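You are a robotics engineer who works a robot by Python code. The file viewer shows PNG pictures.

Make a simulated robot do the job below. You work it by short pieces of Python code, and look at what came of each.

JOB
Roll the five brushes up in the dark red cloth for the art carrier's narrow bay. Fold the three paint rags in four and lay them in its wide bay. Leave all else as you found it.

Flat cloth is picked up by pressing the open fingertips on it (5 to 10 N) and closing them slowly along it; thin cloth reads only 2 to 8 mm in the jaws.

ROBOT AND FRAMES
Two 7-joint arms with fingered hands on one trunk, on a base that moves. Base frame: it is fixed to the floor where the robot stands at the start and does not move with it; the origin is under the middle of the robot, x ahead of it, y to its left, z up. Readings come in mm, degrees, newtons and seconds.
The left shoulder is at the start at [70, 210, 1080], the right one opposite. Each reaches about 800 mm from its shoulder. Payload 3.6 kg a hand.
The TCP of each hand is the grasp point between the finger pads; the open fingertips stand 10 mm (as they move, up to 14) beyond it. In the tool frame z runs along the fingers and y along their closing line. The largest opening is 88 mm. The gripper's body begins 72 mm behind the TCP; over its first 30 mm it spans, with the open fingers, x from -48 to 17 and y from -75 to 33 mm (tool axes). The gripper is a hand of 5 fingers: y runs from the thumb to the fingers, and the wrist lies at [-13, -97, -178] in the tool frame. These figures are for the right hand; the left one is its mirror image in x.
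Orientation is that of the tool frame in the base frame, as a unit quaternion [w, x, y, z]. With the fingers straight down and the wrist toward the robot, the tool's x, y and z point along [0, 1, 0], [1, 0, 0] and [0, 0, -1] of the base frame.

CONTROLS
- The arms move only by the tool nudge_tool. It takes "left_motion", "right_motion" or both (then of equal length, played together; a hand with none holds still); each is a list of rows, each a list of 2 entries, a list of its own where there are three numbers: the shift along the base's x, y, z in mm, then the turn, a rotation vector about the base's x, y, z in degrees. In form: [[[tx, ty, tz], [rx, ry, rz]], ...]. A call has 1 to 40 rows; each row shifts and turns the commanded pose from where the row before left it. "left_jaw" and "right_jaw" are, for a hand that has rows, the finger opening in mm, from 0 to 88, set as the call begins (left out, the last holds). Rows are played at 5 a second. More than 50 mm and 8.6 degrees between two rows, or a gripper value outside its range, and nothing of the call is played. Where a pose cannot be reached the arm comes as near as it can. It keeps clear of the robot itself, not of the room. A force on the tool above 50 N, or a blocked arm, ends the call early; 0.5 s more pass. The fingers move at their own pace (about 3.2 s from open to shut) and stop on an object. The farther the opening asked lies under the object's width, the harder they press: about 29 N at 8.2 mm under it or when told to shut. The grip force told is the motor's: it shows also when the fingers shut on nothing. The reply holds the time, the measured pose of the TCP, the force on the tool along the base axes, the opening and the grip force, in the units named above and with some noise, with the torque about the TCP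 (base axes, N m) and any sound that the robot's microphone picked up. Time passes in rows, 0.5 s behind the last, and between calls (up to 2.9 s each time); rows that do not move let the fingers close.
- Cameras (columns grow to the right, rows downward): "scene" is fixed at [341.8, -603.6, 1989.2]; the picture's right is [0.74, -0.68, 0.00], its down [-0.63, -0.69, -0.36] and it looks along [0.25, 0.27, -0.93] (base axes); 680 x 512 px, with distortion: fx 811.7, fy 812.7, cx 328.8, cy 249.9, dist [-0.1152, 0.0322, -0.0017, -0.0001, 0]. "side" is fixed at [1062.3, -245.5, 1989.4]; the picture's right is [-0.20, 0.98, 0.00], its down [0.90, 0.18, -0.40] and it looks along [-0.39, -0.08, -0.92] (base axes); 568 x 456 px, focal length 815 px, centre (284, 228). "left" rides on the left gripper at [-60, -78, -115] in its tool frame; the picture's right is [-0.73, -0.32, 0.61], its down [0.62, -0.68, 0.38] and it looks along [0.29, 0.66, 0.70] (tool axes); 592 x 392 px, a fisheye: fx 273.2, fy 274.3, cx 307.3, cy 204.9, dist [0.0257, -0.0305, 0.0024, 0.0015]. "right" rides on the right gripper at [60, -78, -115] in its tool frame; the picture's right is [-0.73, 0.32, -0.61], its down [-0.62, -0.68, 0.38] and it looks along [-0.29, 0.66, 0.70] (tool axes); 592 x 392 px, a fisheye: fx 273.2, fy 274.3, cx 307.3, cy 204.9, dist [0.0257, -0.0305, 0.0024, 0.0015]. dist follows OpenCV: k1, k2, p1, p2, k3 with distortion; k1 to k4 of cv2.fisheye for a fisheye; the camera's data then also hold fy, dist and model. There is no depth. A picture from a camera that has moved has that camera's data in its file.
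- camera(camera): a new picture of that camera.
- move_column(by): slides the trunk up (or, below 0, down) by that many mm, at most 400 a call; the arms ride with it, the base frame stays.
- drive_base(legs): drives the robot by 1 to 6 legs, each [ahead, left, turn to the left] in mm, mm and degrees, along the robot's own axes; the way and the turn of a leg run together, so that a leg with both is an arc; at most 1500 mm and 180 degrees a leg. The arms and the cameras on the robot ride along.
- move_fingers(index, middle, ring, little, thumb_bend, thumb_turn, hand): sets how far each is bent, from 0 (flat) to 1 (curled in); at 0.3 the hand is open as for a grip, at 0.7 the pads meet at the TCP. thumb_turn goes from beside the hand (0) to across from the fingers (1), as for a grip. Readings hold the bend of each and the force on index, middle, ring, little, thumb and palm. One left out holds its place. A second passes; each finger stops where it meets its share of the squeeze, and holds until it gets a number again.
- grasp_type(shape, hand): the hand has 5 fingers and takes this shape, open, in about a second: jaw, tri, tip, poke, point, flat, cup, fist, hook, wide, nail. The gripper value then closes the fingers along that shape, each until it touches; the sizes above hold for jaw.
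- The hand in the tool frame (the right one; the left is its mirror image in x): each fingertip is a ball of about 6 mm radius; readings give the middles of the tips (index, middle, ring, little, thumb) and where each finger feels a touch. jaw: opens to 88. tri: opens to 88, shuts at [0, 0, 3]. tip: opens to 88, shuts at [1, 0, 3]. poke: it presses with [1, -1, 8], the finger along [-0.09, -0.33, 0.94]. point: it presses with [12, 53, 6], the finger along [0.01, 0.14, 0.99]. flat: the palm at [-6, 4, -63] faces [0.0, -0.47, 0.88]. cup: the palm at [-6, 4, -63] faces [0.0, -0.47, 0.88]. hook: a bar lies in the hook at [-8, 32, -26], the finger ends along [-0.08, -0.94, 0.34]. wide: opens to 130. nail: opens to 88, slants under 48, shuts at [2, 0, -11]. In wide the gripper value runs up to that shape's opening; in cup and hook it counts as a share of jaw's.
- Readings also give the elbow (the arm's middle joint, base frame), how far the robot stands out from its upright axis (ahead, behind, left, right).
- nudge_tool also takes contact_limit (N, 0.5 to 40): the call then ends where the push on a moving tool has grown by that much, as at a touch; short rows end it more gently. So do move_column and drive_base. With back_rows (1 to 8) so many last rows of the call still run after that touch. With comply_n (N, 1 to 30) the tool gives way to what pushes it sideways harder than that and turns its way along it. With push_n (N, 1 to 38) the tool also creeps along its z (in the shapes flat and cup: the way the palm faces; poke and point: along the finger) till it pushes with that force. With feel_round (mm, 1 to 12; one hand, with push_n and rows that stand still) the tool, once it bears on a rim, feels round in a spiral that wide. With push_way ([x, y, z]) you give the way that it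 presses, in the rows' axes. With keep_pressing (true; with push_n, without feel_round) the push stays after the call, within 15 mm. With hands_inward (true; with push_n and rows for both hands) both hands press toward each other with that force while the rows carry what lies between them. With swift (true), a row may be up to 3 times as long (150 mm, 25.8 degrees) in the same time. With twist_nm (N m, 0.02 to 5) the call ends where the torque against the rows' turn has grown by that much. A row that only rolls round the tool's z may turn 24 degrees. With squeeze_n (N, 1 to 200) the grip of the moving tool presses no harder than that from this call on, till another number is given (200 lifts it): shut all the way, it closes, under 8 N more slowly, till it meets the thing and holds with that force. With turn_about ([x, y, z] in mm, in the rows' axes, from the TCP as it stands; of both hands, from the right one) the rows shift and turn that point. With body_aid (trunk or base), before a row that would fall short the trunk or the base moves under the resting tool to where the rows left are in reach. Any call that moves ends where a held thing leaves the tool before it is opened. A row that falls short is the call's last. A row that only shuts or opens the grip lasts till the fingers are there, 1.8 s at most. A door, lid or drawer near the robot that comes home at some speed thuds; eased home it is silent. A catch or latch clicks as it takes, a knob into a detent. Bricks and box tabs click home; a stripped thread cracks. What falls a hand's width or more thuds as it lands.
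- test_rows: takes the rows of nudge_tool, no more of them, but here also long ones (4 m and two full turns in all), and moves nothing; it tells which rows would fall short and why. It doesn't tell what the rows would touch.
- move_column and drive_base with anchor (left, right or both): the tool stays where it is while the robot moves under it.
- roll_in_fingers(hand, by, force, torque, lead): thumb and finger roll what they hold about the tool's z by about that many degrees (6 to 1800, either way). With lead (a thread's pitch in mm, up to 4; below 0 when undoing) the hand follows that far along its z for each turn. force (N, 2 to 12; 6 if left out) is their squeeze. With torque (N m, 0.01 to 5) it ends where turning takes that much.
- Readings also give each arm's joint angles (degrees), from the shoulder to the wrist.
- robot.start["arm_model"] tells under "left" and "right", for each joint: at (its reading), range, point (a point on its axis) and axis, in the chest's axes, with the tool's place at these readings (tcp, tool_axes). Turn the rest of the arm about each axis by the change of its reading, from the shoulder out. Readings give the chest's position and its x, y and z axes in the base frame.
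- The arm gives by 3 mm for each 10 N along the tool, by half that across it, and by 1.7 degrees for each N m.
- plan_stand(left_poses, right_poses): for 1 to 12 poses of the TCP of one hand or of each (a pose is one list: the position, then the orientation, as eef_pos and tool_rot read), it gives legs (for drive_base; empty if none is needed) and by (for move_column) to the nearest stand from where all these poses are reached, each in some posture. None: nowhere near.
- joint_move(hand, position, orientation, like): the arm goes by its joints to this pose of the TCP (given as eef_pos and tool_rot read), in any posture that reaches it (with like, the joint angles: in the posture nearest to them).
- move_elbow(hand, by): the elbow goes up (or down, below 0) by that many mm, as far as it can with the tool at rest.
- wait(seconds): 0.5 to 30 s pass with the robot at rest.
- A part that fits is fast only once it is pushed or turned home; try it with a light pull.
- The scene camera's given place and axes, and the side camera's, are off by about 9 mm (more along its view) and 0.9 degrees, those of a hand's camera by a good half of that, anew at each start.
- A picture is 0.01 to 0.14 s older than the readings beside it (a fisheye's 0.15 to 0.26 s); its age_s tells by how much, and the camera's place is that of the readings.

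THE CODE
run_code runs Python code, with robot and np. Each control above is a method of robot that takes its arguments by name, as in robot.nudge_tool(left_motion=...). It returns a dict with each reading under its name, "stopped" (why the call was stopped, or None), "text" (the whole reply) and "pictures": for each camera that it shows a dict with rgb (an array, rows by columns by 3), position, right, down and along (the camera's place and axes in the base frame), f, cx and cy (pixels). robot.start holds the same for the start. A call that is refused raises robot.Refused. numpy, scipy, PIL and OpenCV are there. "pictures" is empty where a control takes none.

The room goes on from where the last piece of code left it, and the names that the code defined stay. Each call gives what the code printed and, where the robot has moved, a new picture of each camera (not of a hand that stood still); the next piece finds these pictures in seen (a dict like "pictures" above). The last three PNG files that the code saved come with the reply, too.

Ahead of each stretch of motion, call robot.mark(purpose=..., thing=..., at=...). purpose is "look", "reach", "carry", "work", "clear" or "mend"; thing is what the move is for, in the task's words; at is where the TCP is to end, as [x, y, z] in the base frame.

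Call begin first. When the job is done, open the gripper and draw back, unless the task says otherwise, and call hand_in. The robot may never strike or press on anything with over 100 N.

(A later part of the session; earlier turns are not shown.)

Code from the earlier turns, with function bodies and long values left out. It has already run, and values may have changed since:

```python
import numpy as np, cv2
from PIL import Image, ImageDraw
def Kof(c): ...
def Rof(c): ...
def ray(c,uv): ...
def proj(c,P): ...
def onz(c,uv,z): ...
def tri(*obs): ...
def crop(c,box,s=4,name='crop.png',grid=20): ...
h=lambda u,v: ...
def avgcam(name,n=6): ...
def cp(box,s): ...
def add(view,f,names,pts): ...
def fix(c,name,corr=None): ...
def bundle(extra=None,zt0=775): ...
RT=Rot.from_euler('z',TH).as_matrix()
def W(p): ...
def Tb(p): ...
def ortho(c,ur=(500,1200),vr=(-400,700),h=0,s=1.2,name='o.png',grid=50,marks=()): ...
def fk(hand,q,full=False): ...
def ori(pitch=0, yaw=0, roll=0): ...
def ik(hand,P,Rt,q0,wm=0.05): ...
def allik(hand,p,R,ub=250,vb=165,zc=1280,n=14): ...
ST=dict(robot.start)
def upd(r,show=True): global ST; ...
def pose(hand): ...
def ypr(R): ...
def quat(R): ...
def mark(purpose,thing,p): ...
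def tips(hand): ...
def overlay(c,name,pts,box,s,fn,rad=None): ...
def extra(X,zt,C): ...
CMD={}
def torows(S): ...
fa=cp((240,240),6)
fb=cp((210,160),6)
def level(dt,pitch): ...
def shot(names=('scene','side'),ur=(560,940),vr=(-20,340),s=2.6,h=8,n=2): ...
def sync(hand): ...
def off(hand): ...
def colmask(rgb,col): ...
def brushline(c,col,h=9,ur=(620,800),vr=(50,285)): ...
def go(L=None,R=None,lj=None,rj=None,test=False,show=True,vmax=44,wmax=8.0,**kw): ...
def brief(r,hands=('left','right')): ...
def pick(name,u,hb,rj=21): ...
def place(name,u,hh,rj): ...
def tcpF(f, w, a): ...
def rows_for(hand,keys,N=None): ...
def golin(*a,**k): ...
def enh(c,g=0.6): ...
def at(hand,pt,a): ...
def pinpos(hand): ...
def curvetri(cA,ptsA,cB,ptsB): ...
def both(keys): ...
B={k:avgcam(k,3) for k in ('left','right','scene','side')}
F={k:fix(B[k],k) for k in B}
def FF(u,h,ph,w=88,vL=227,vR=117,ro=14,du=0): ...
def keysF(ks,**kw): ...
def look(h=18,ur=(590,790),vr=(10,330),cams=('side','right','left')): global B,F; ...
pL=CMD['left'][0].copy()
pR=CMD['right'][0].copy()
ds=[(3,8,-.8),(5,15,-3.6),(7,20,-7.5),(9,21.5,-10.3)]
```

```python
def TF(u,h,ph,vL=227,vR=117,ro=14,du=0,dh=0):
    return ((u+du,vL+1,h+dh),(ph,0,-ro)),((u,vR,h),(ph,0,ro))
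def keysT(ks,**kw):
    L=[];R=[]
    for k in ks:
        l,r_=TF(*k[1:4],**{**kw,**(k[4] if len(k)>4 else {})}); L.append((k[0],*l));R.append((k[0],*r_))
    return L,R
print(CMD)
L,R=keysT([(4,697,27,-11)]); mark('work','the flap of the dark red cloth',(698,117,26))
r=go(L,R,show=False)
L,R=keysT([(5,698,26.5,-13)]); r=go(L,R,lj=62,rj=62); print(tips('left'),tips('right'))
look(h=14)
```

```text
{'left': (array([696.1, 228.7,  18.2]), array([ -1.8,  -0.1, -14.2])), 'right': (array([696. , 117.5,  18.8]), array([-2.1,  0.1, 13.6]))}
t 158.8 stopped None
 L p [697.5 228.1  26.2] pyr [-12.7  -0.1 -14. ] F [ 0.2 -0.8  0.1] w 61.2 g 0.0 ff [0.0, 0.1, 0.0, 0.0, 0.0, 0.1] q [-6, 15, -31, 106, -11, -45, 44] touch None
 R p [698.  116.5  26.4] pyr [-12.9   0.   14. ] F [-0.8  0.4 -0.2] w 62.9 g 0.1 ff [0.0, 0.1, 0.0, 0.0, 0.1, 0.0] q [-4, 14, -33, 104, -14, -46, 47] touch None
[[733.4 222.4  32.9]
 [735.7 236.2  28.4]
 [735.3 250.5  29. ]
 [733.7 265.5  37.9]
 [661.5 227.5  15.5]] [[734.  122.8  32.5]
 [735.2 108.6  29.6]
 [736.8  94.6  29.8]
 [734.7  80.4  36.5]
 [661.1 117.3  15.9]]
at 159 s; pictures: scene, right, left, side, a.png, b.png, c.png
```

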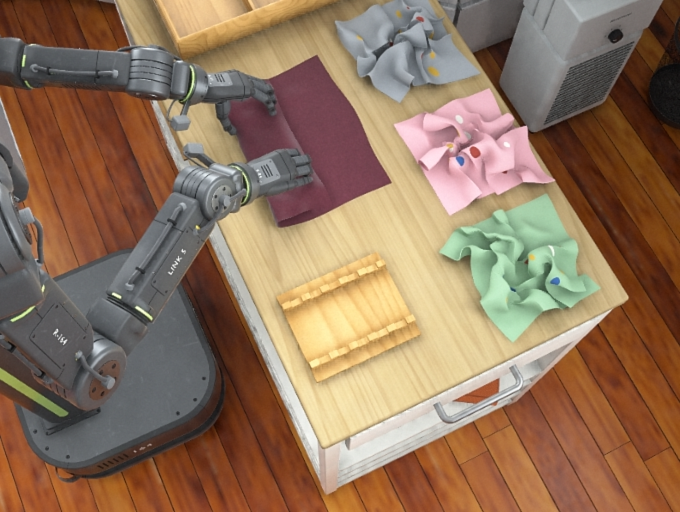

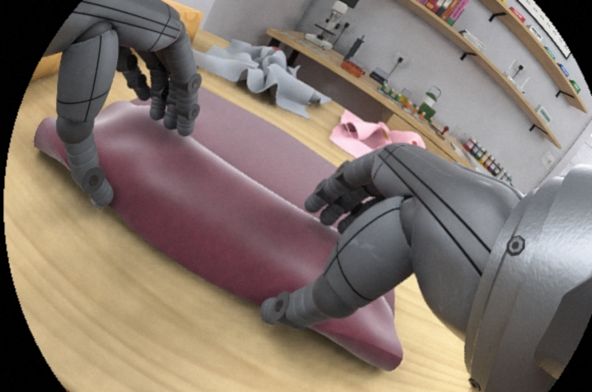

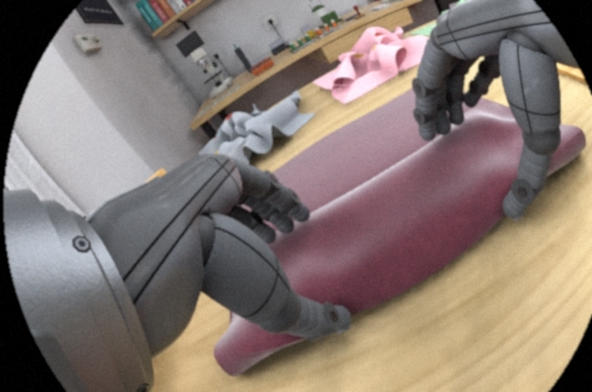

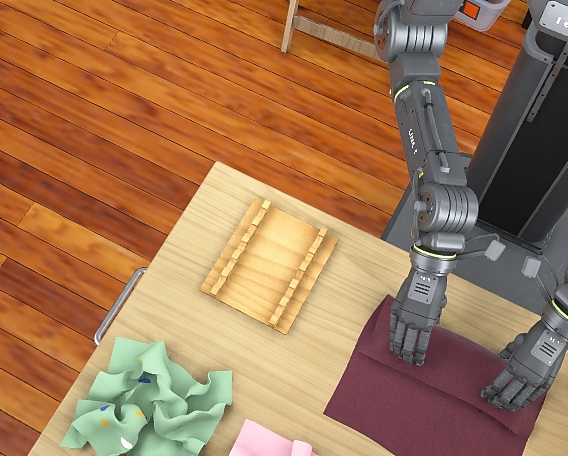

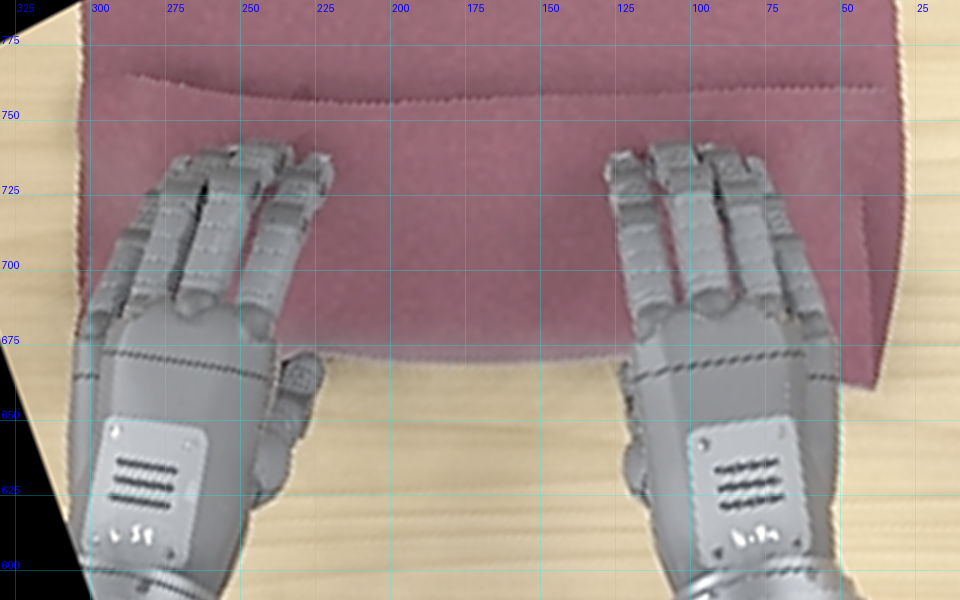

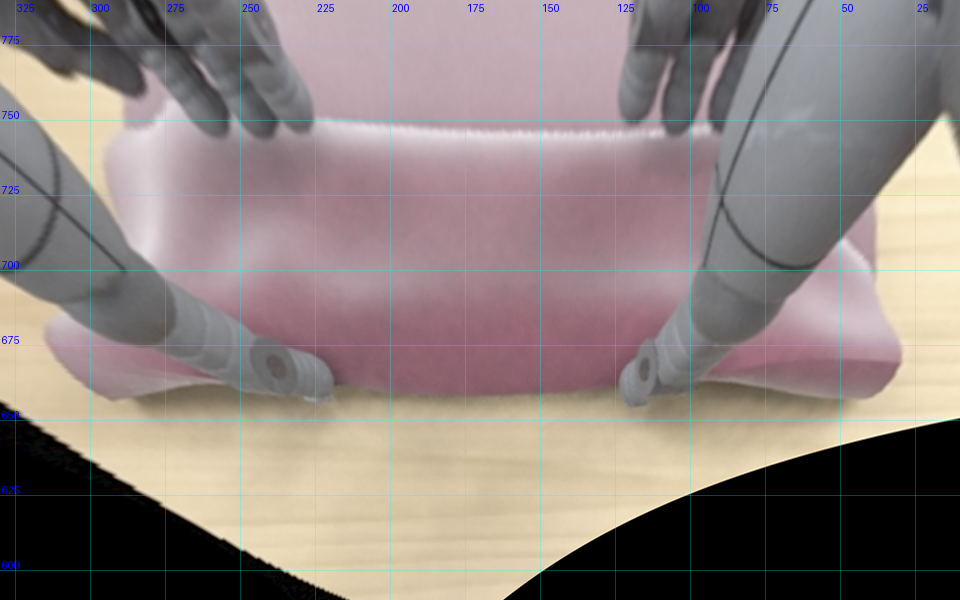

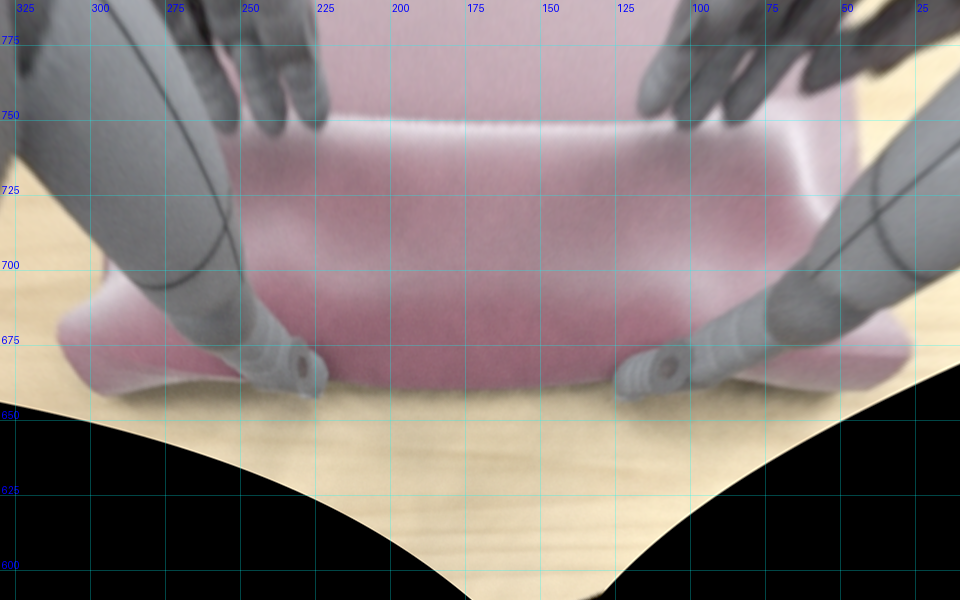

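```python
mark('work','the brushes in the dark red cloth',(684,117,18))
L,R=keysT([(3,706.5,25.5,-11),(7,707,18.0,-2)]); r=go(L,R,lj=80,rj=80); print(tips('left'),tips('right'))
L,R=keysT([(10,684,18.6,-2),(12,684,18.6,-2)]); r=golin(L,R,lj=27,rj=27,squeeze_n=10); print(tips('left'),tips('right'))
look(h=14)
```

```text
t 160.7 stopped None
 L p [706.7 227.9  18. ] pyr [ -1.9  -0.1 -13.9] F [-0.3 -1.1  0.8] w 80.9 g 0.1 ff [0.0, 0.1, 0.0, 0.1, 0.0, 0.1] q [2, 15, -32, 102, 1, -56, 42] touch None
 R p [707.4 116.3  17.6] pyr [-1.7  0.  14. ] F [-1.1  0.2  0.5] w 80.2 g 0.0 ff [0.1, 0.0, 0.1, 0.0, 0.0, 0.0] q [3, 14, -34, 101, -1, -57, 44] touch None
[[753.  221.4  17. ]
 [753.3 235.5  13.9]
 [752.9 249.9  13.5]
 [750.5 266.8  25.4]
 [660.2 227.5  13.9]] [[753.9 122.1  17. ]
 [753.8 107.8  13.5]
 [753.4  93.3  14.2]
 [752.2  78.6  24.7]
 [660.6 116.3  13.3]]
t 163.4 stopped None
 L p [683.5 228.4  18.6] pyr [ -1.9  -0.3 -13.8] F [ 0.3 -0.7  0.9] w 21.6 g 0.7 ff [0.0, 0.0, 0.0, 0.1, 0.0, 0.1] q [-2, 16, -32, 106, -1, -57, 43] touch None
 R p [683.8 116.5  18.6] pyr [-1.7  0.  14. ] F [0.5 0.6 0.5] w 22.1 g 0.9 ff [0.0, 0.0, 0.0, 0.0, 0.0, 0.1] q [0, 15, -34, 105, -3, -58, 44] touch None
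[[697.4 222.1  17.3]
 [698.  236.5  14. ]
 [707.7 250.6  13.8]
 [695.1 265.2  20.6]
 [663.6 227.6  15.8]] [[698.5 121.6  17.6]
 [697.1 108.1  13.8]
 [704.8  94.   14.6]
 [694.6  79.1  20. ]
 [665.8 117.   16.9]]
at 164 s; pictures: scene, right, left, side, a.png, b.png, c.png
```

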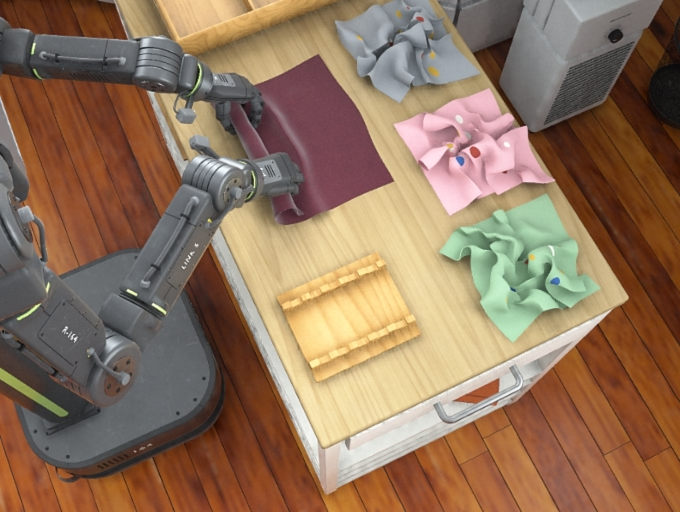

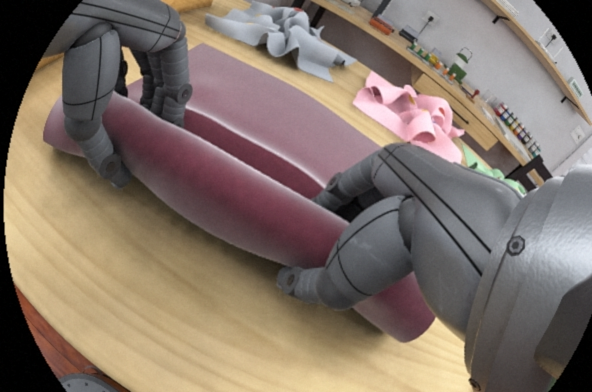

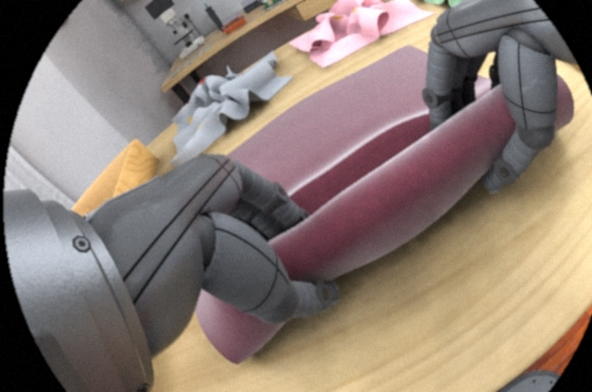

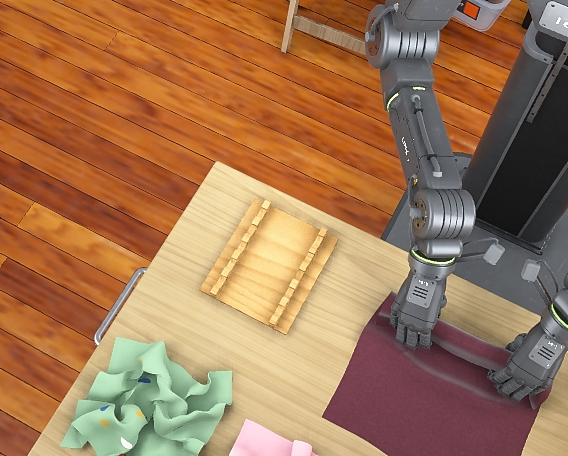

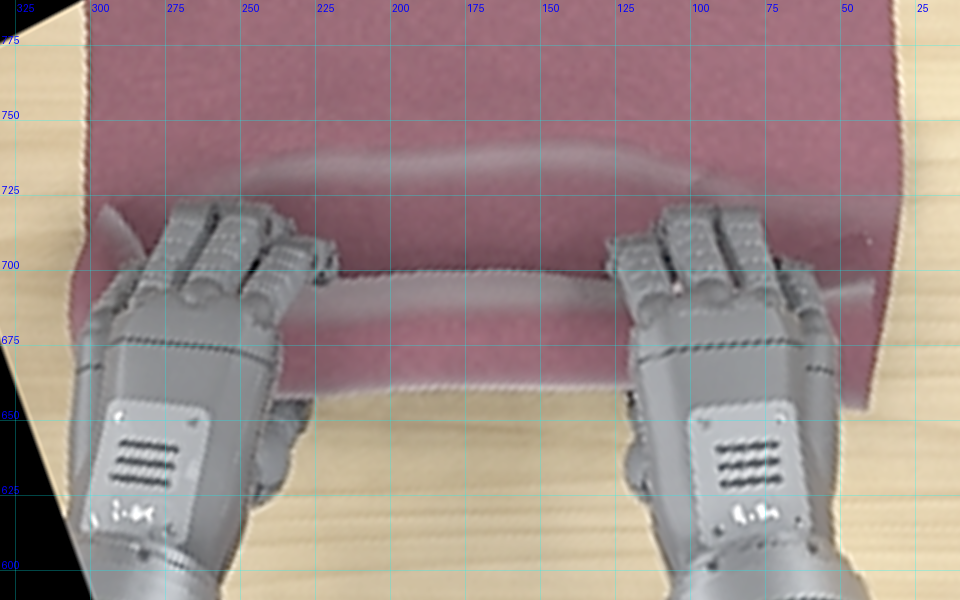

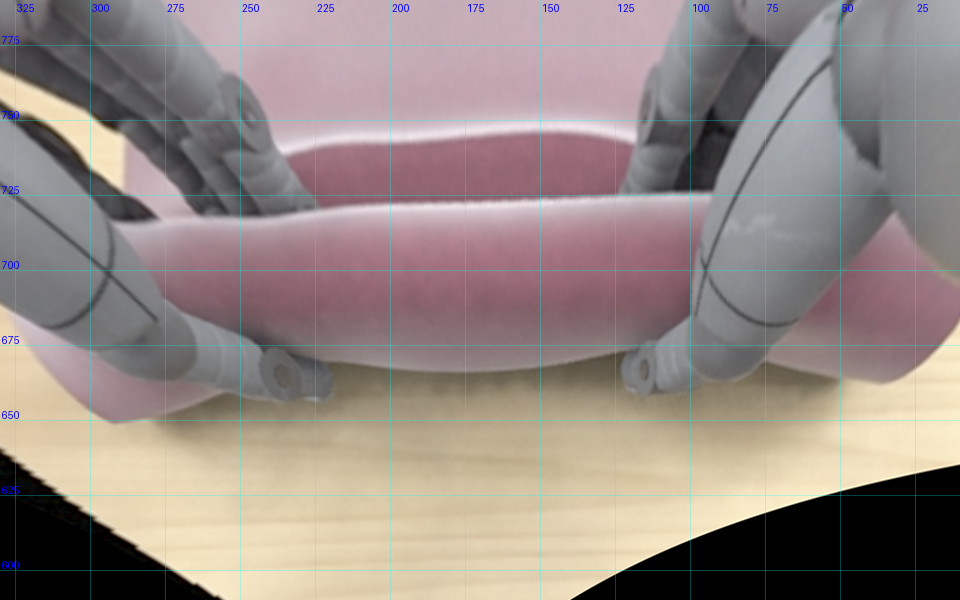

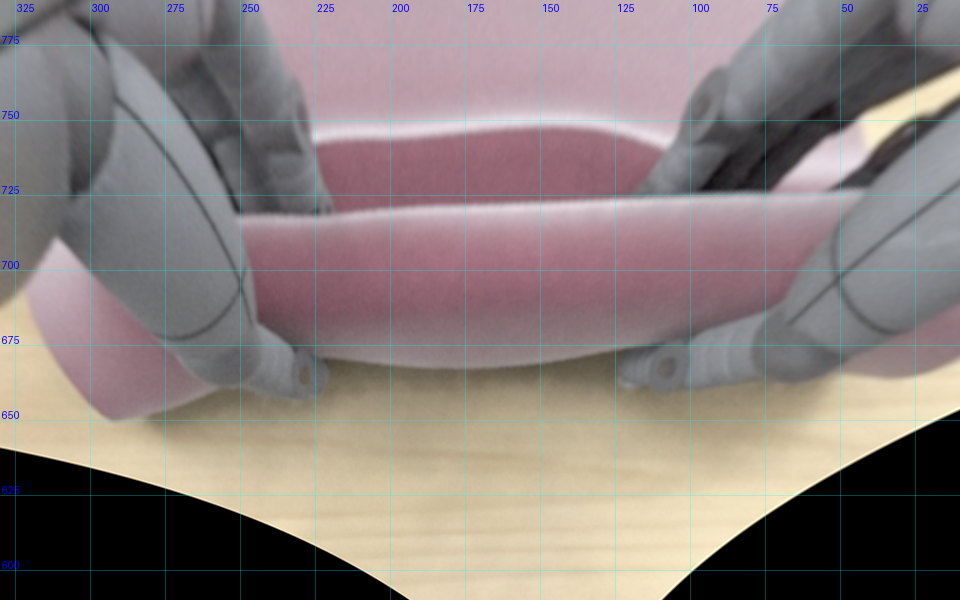

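```python
crop(enh(B['scene'],.55),(200,50,400,240),6,'a.png',10);crop(enh(B['side'],.55),(350,270,568,440),6,'b.png',10);crop(enh(B['right'],.55),(30,30,450,350),3,'c.png',10)
print(ST['left_fingertips'],ST['right_fingertips'],ST['left_bend'])
```

```text
[[-5.6, 13.9, 3.2], [9.2, 14.3, 3.0], [23.0, 23.9, 0.1], [35.4, 11.5, -10.3], [-0.3, -20.0, 2.3]] [[4.6, 14.7, 2.6], [-9.4, 13.2, 3.0], [-23.0, 20.9, -0.9], [-36.0, 10.8, -10.1], [0.2, -18.0, 1.2]] [0.64, 0.64, 0.54, 0.66, 0.58, 1.0]
at 164 s; pictures: a.png, b.png, c.png
```

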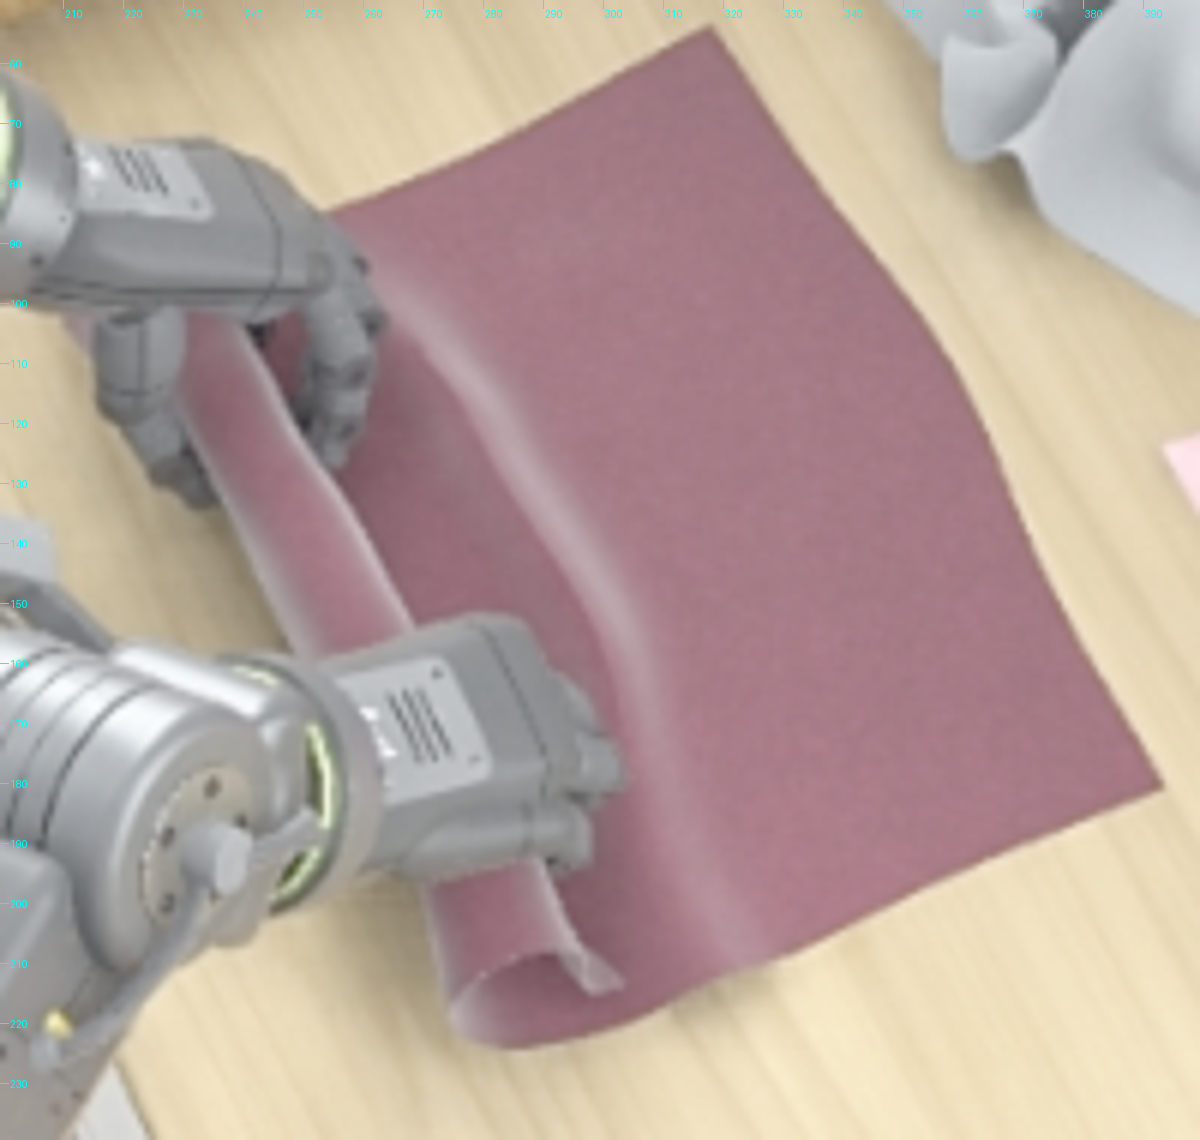

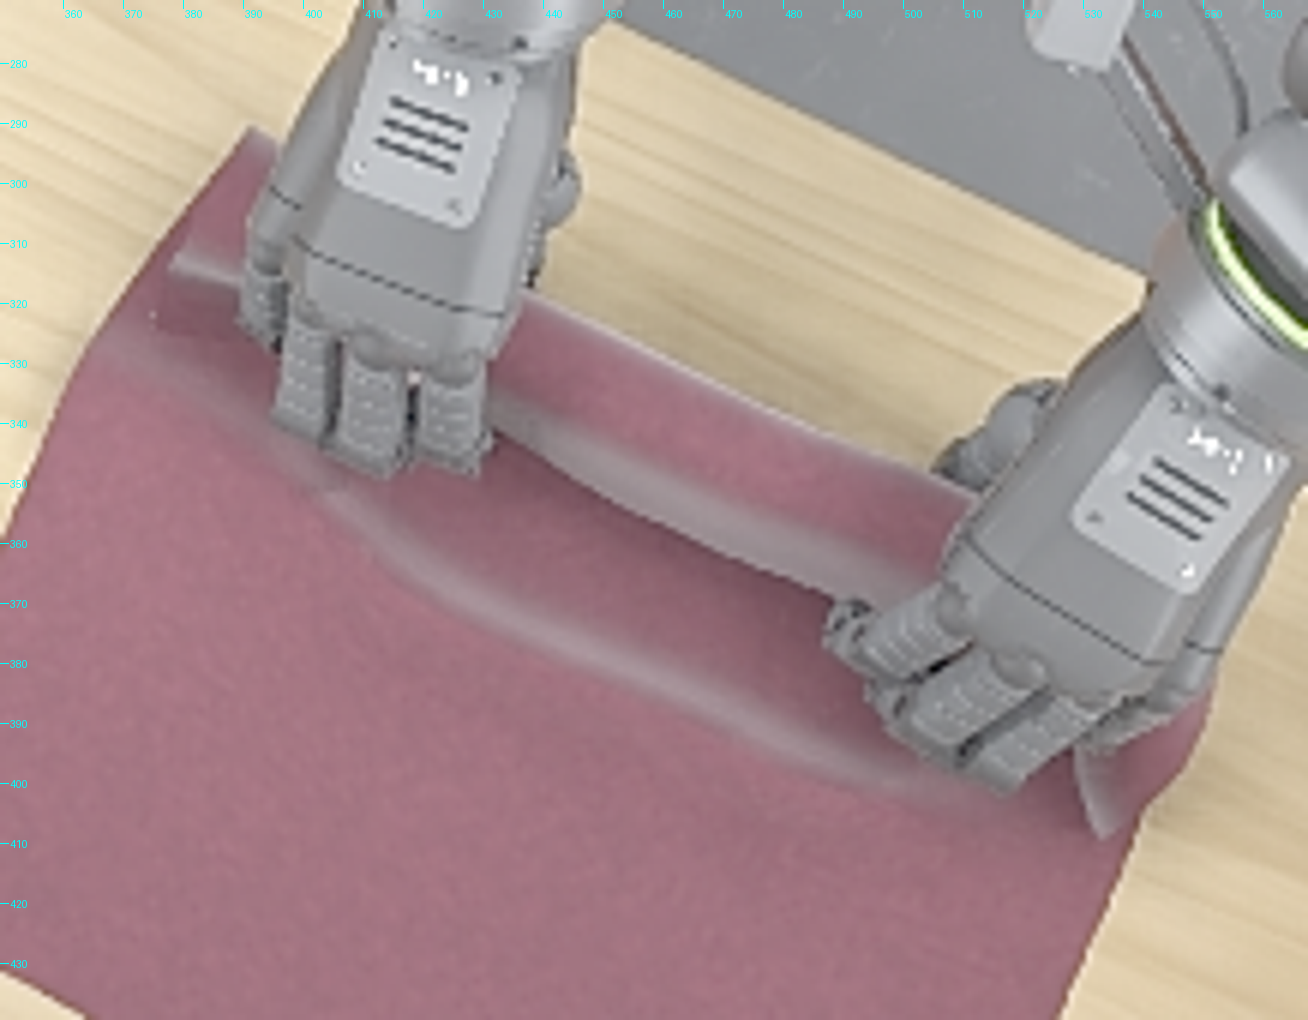

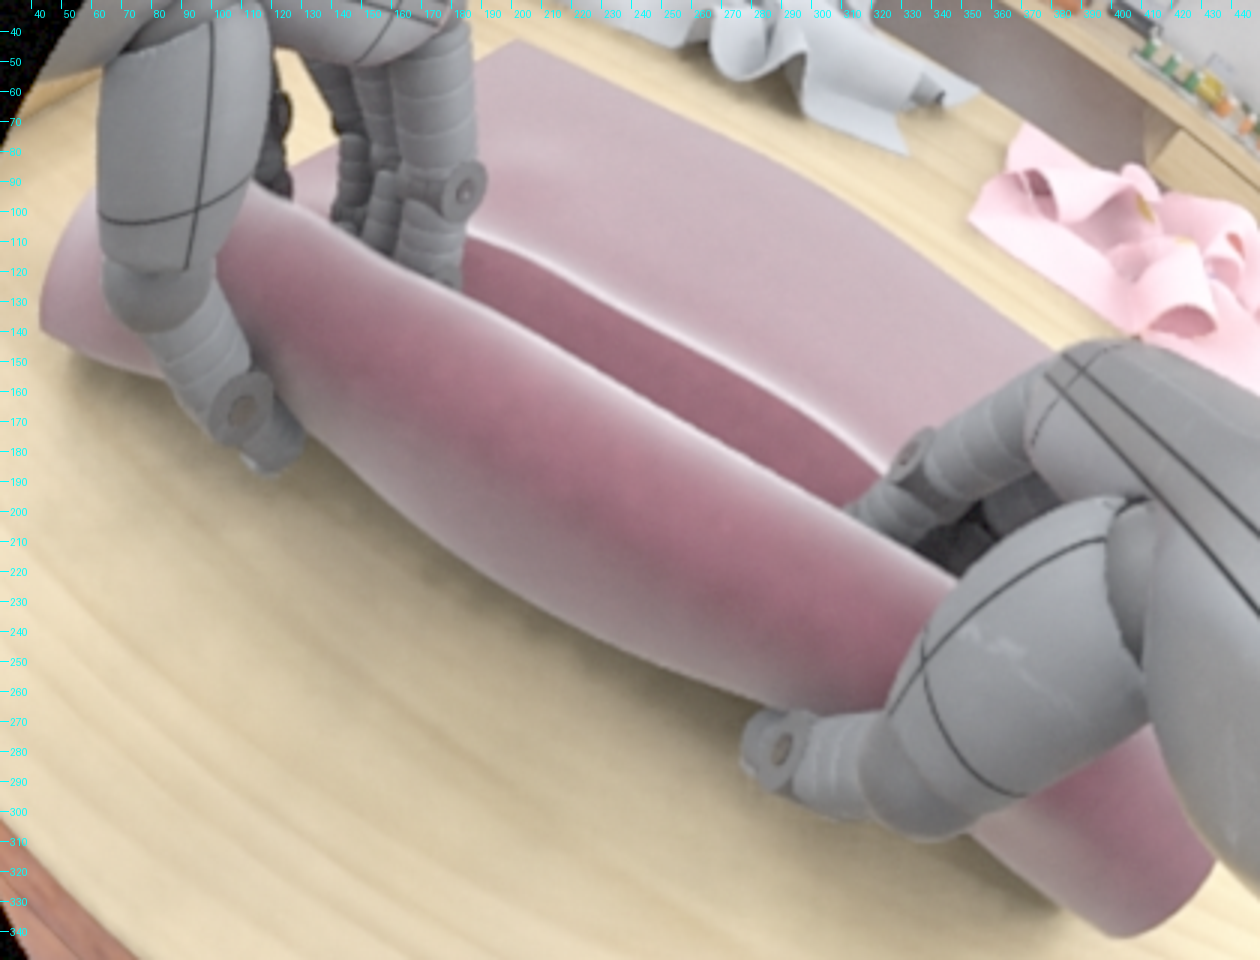

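```python
for u in (660,690):
    for ph in (40,55):
        L,R=keysT([(10,u,30,ph)]); print(u,ph); go(L,R,test=True)
```

```text
660 40
10 every row is in reach
left fingertips at the last pose, as now bent (base frame): [[705.0, 14.0, 816.0], [706.0, 28.0, 814.0], [719.0, 39.0, 807.0], [718.0, 55.0, 820.0], [680.0, 27.0, 838.0]]
right fingertips at the last pose, as now bent (base frame): [[677.0, -83.0, 815.0], [669.0, -95.0, 814.0], [670.0, -110.0, 808.0], [662.0, -123.0, 820.0], [651.0, -80.0, 836.0]]
660 55
11 every row is in reach
left fingertips at the last pose, as now bent (base frame): [[702.0, 15.0, 814.0], [703.0, 29.0, 813.0], [713.0, 40.0, 804.0], [716.0, 55.0, 818.0], [684.0, 25.0, 842.0]]
right fingertips at the last pose, as now bent (base frame): [[673.0, -82.0, 813.0], [666.0, -94.0, 812.0], [665.0, -109.0, 806.0], [660.0, -123.0, 818.0], [654.0, -81.0, 840.0]]
690 40
10 every row is in reach
left fingertips at the last pose, as now bent (base frame): [[734.0, 5.0, 816.0], [735.0, 19.0, 814.0], [747.0, 30.0, 807.0], [746.0, 46.0, 820.0], [709.0, 18.0, 838.0]]
right fingertips at the last pose, as now bent (base frame): [[705.0, -92.0, 815.0], [697.0, -104.0, 814.0], [699.0, -119.0, 808.0], [691.0, -132.0, 820.0], [679.0, -89.0, 836.0]]
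690 55
11 every row is in reach
left fingertips at the last pose, as now bent (base frame): [[731.0, 6.0, 814.0], [732.0, 20.0, 813.0], [742.0, 32.0, 804.0], [744.0, 47.0, 818.0], [712.0, 17.0, 842.0]]
right fingertips at the last pose, as now bent (base frame): [[702.0, -91.0, 813.0], [694.0, -102.0, 812.0], [694.0, -117.0, 806.0], [689.0, -132.0, 818.0], [682.0, -90.0, 840.0]]
at 164 s; pictures: scene, side
```

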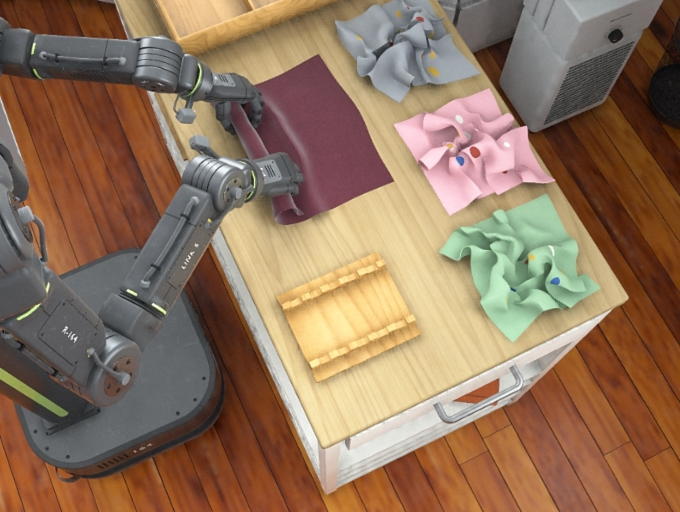

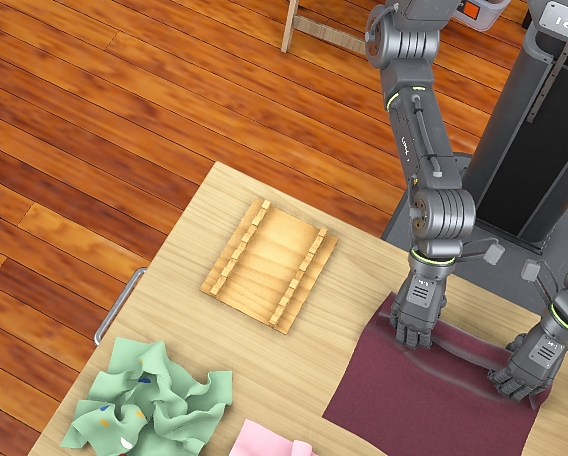

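```python
mark('work','the brushes in the dark red cloth',(683,117,36))
L,R=keysT([(2,684,19,-2),(7,683.5,29,23),(12,683,37,48)]); r=go(L,R,lj=20,rj=20,squeeze_n=6); print(tips('left'),tips('right'),r['left_fingertips'],r['right_fingertips'])
def views():
    global B,F
    B={k:avgcam(k,3) for k in ('left','right','scene','side')}; F={k:fix(B[k],k) for k in B}
    crop(enh(B['scene'],.55),(190,40,410,250),5,'a.png',10);crop(enh(B['side'],.55),(330,250,568,456),5,'b.png',10)
    im=Image.new('RGB',(1184,1568)); 
    for i,k in enumerate(('left','right')): im.paste(Image.fromarray(enh(B[k],.55)['rgb']).resize((1184,784),Image.BICUBIC),(0,784*i))
    im.save('c.png')
views()
```

```text
t 167.3 stopped None
 L p [682.9 228.2  37.6] pyr [ 47.8   0.  -14.1] F [-0.6 -1.8 -0.6] w 17.8 g 0.6 ff [0.0, 0.0, 0.0, 0.1, 0.1, 0.0] q [44, 25, -66, 78, 64, -81, 54] touch None
 R p [683.7 116.5  37.5] pyr [47.8 -0.2 13.9] F [ 1.   0.9 -2.3] w 15.4 g 0.4 ff [0.1, 0.0, 0.1, 0.0, 0.0, 0.0] q [44, 22, -67, 76, 64, -81, 55] touch None
[[691.  222.   26.1]
 [688.7 236.4  23.5]
 [684.  249.9  26.4]
 [691.8 267.2  29.1]
 [670.6 227.   47.8]] [[691.5 121.9  26.5]
 [688.3 108.9  25.9]
 [692.7  94.1  18.3]
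 [689.8  78.5  31.4]
 [670.7 117.3  47.1]] [[-5.6, 13.9, 3.2], [9.2, 14.3, 3.0], [22.7, 9.0, 1.2], [37.6, 12.3, -10.4], [-0.6, -15.9, 2.5]] [[4.9, 13.4, 2.9], [-8.4, 11.7, 2.4], [-23.2, 20.4, 0.6], [-36.7, 8.7, -9.6], [0.0, -15.8, 3.3]]
at 168 s; pictures: scene, right, left, side, a.png, b.png, c.png
```

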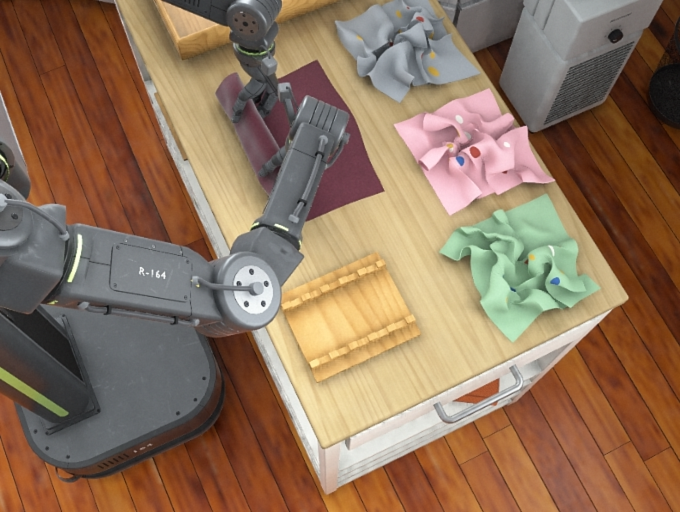

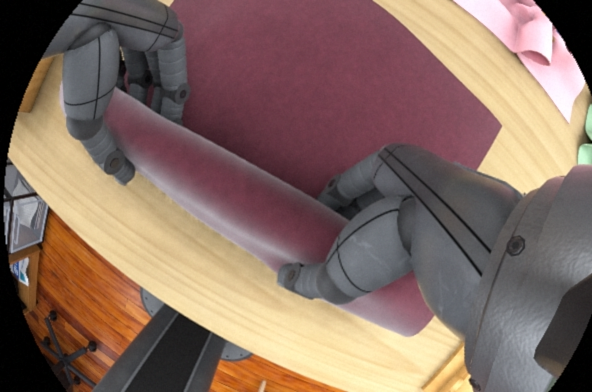

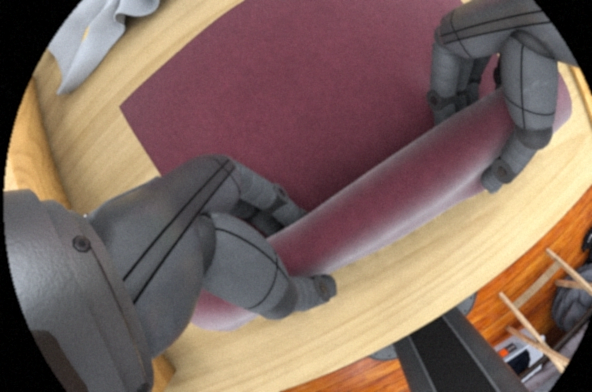

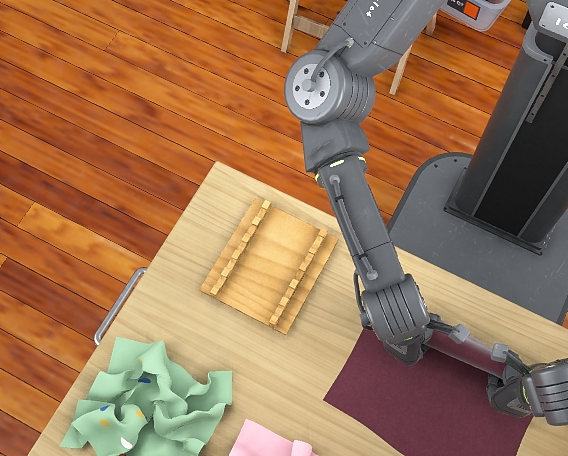

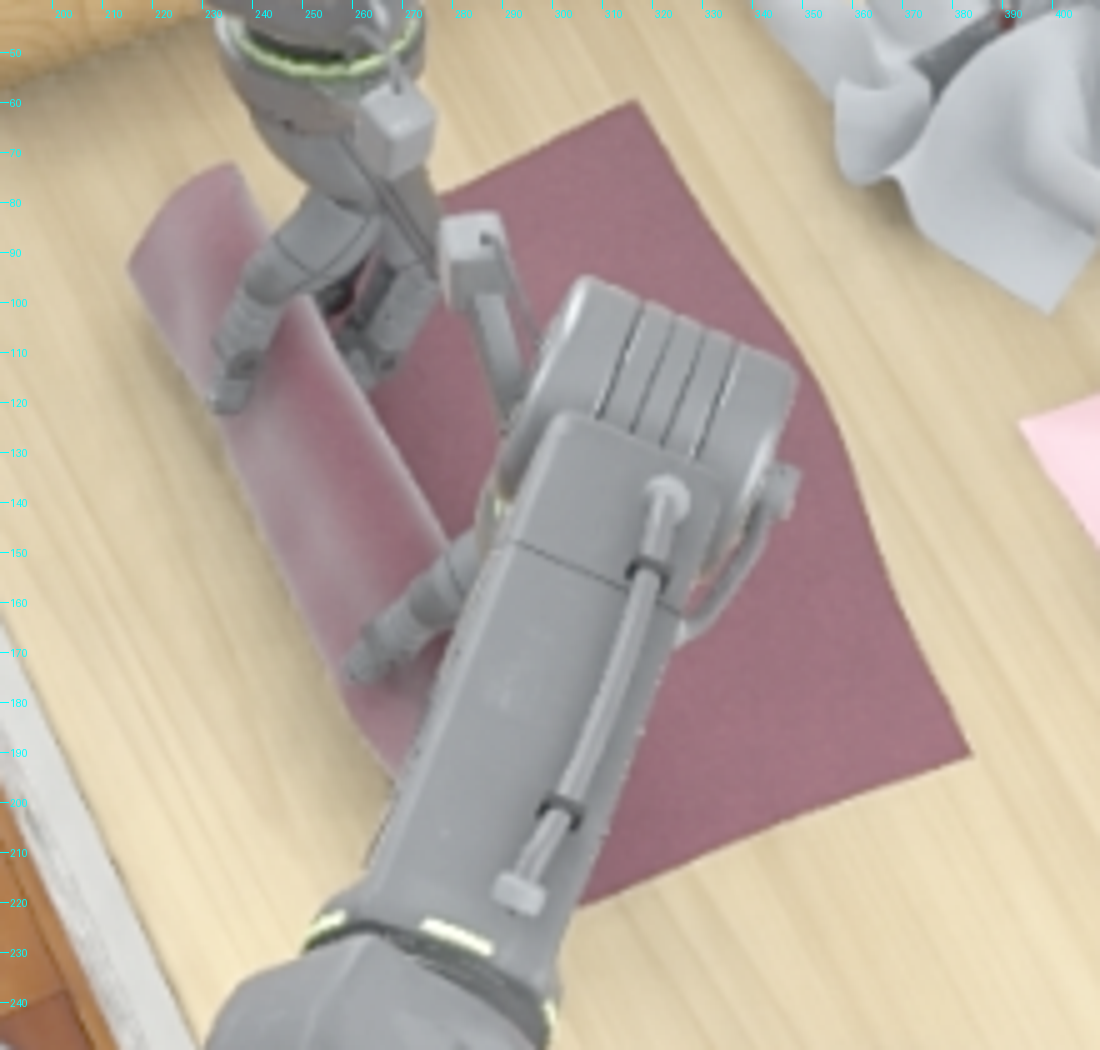

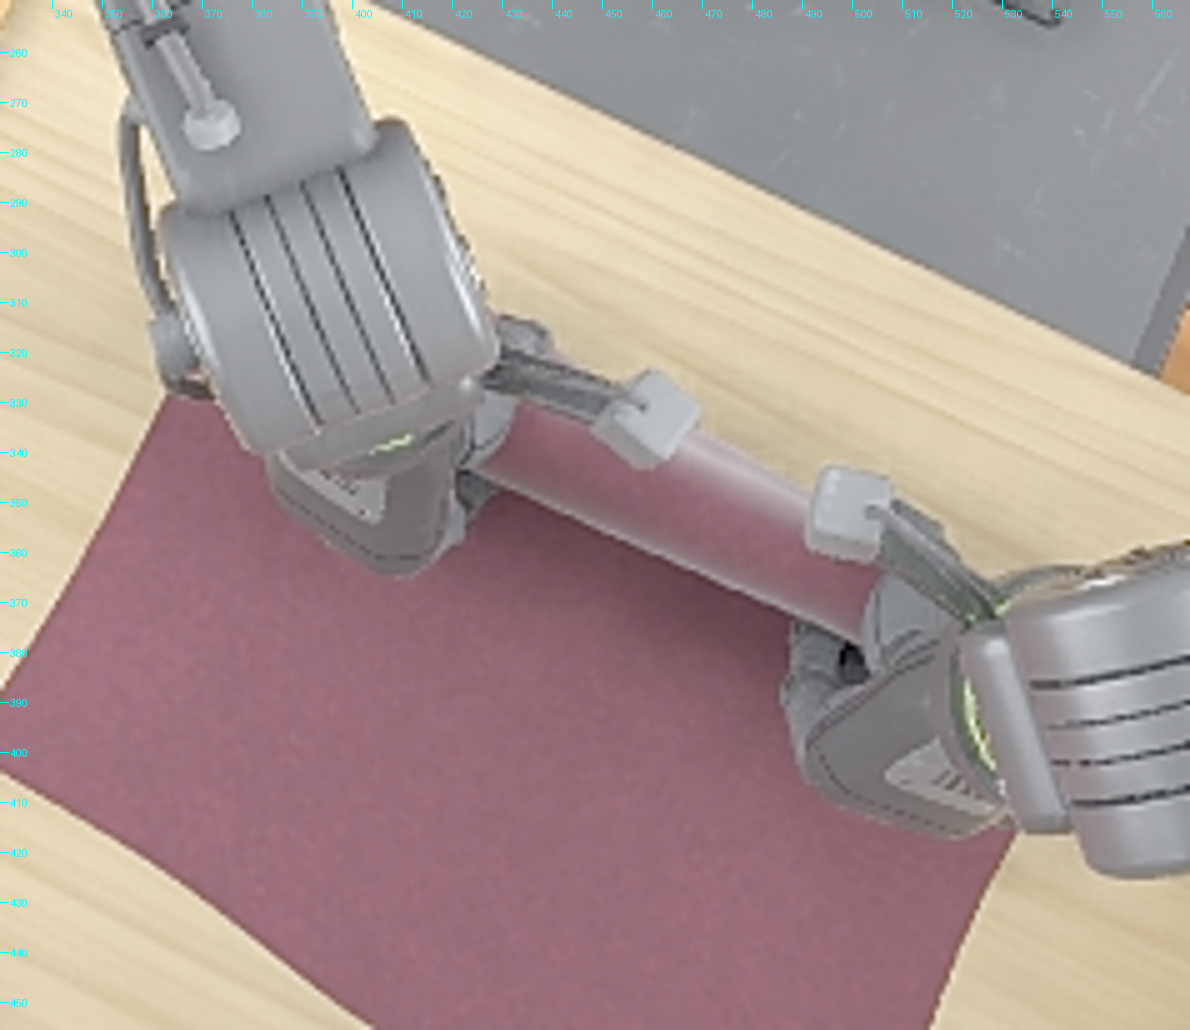

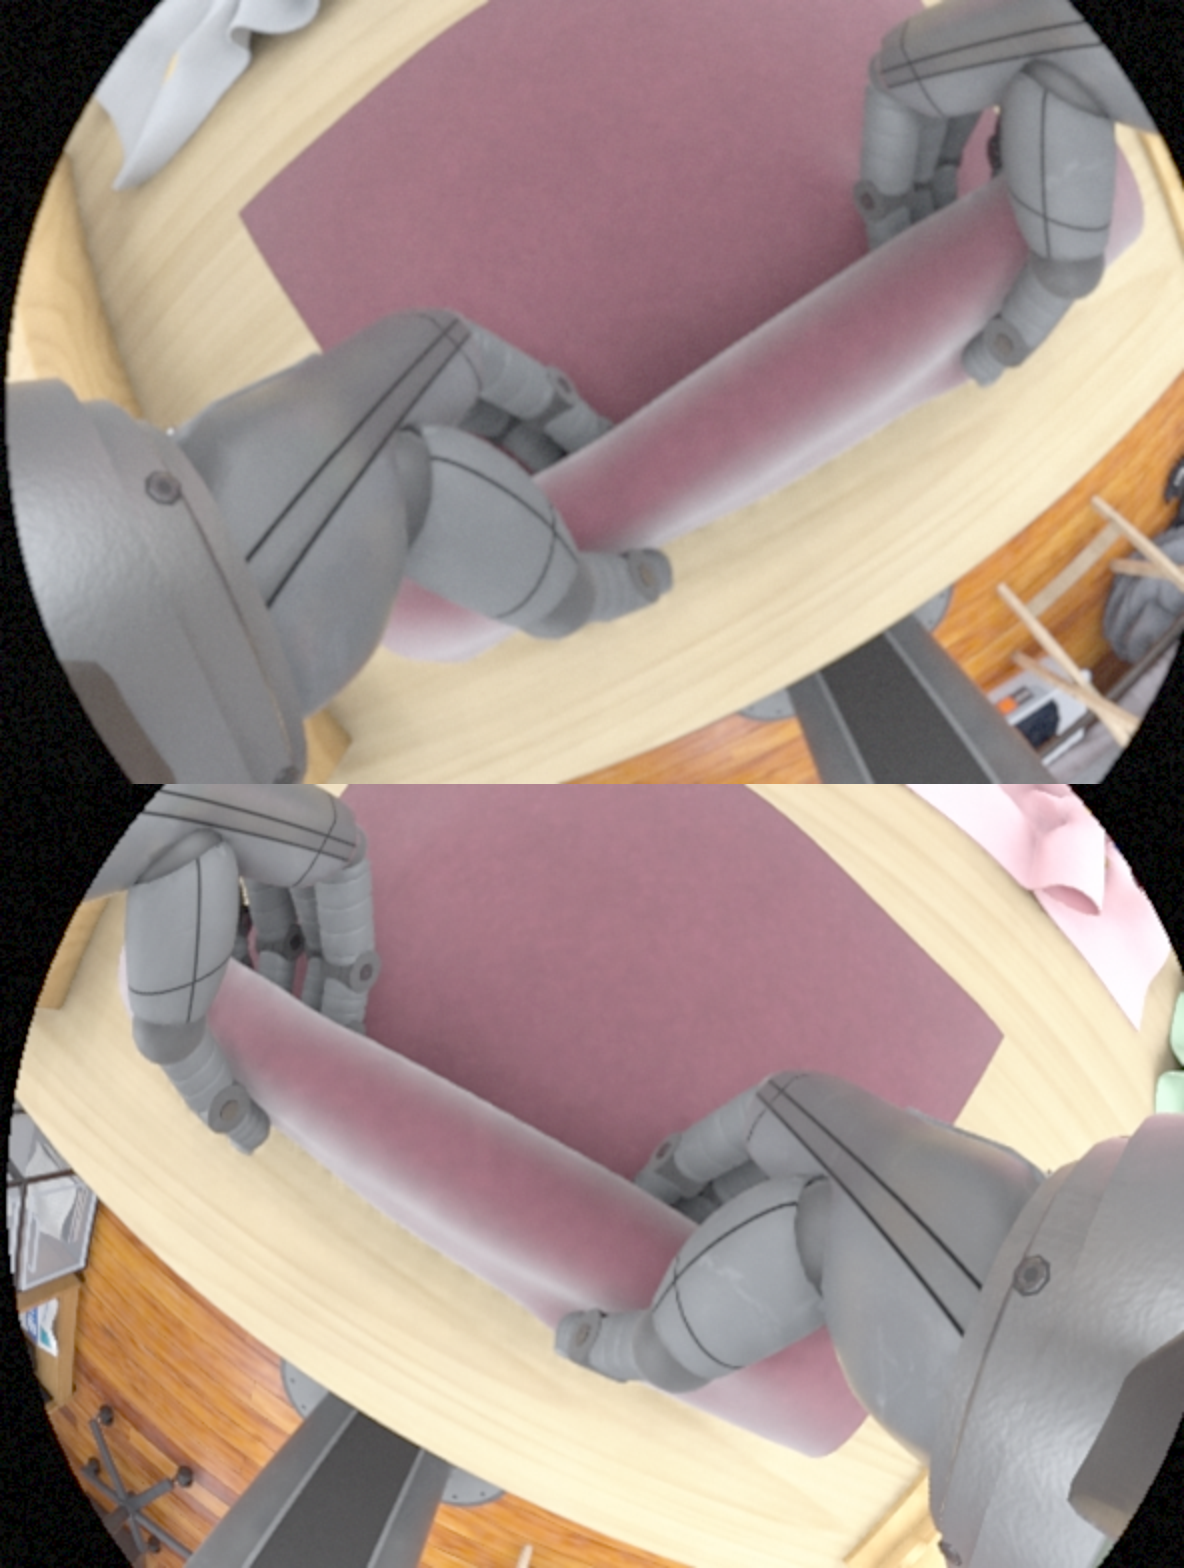

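```python
import matplotlib
matplotlib.use('Agg'); import matplotlib.pyplot as plt
def sect(lines,prof=(),fn='a.png',lim=(620,780)):
    plt.figure(figsize=(10,7))
    for k,uv in lines:
        o=Tb(F[k]['position']); d=ray(F[k],uv)[0]@RT; t=(np.array([0,90])-o[2])/d[2]; P=o+t[:,None]*d; plt.plot(P[:,0]-2.7,P[:,2],label=f'{k} v={P[:,1].mean():.0f}')
    for k,uvs,v in prof:
        o=Tb(F[k]['position']); d=ray(F[k],uvs)@RT; t=(v-o[1])/d[:,1]; P=o+t[:,None]*d; plt.plot(P[:,0]-2.7,P[:,2],'k.-')
    for hd,c in (('left','b'),('right','r')):
        for p in tips(hd): plt.gca().add_patch(plt.Circle((p[0],p[2]),5.5,fill=False,color=c))
    plt.axis('equal');plt.xlim(*lim);plt.ylim(-5,95);plt.grid();plt.legend();plt.savefig(fn);plt.close()
fa=cp((190,40),5);fb=cp((330,250),5);fL=lambda x,y:(x/2-.5,y/2-.5);fR=lambda x,y:(x/2-.5,(y-784)/2-.5)
sect([('scene',fa(283,560)),('scene',fa(405,470)),('side',fb(740,460)),('side',fb(670,557)),('left',fL(760,322)),('left',fL(820,468)),('right',fR(490,1100)),('right',fR(420,1250))],
     [('scene',[fa(*p) for p in [(128,265),(142,235),(165,205),(200,176),(222,164),(237,166)]],303),('left',[fL(*p) for p in [(385,645),(420,660),(460,660),(500,640)]],303),('right',[fR(*p) for p in [(822,1456),(850,1440),(868,1415)]],38)])
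```

```text
Traceback (most recent call last):
  File "code65", line 2, in <module>
    import matplotlib
ModuleNotFoundError: No module named 'matplotlib'
at 168 s; pictures: none, as the robot has not moved
```

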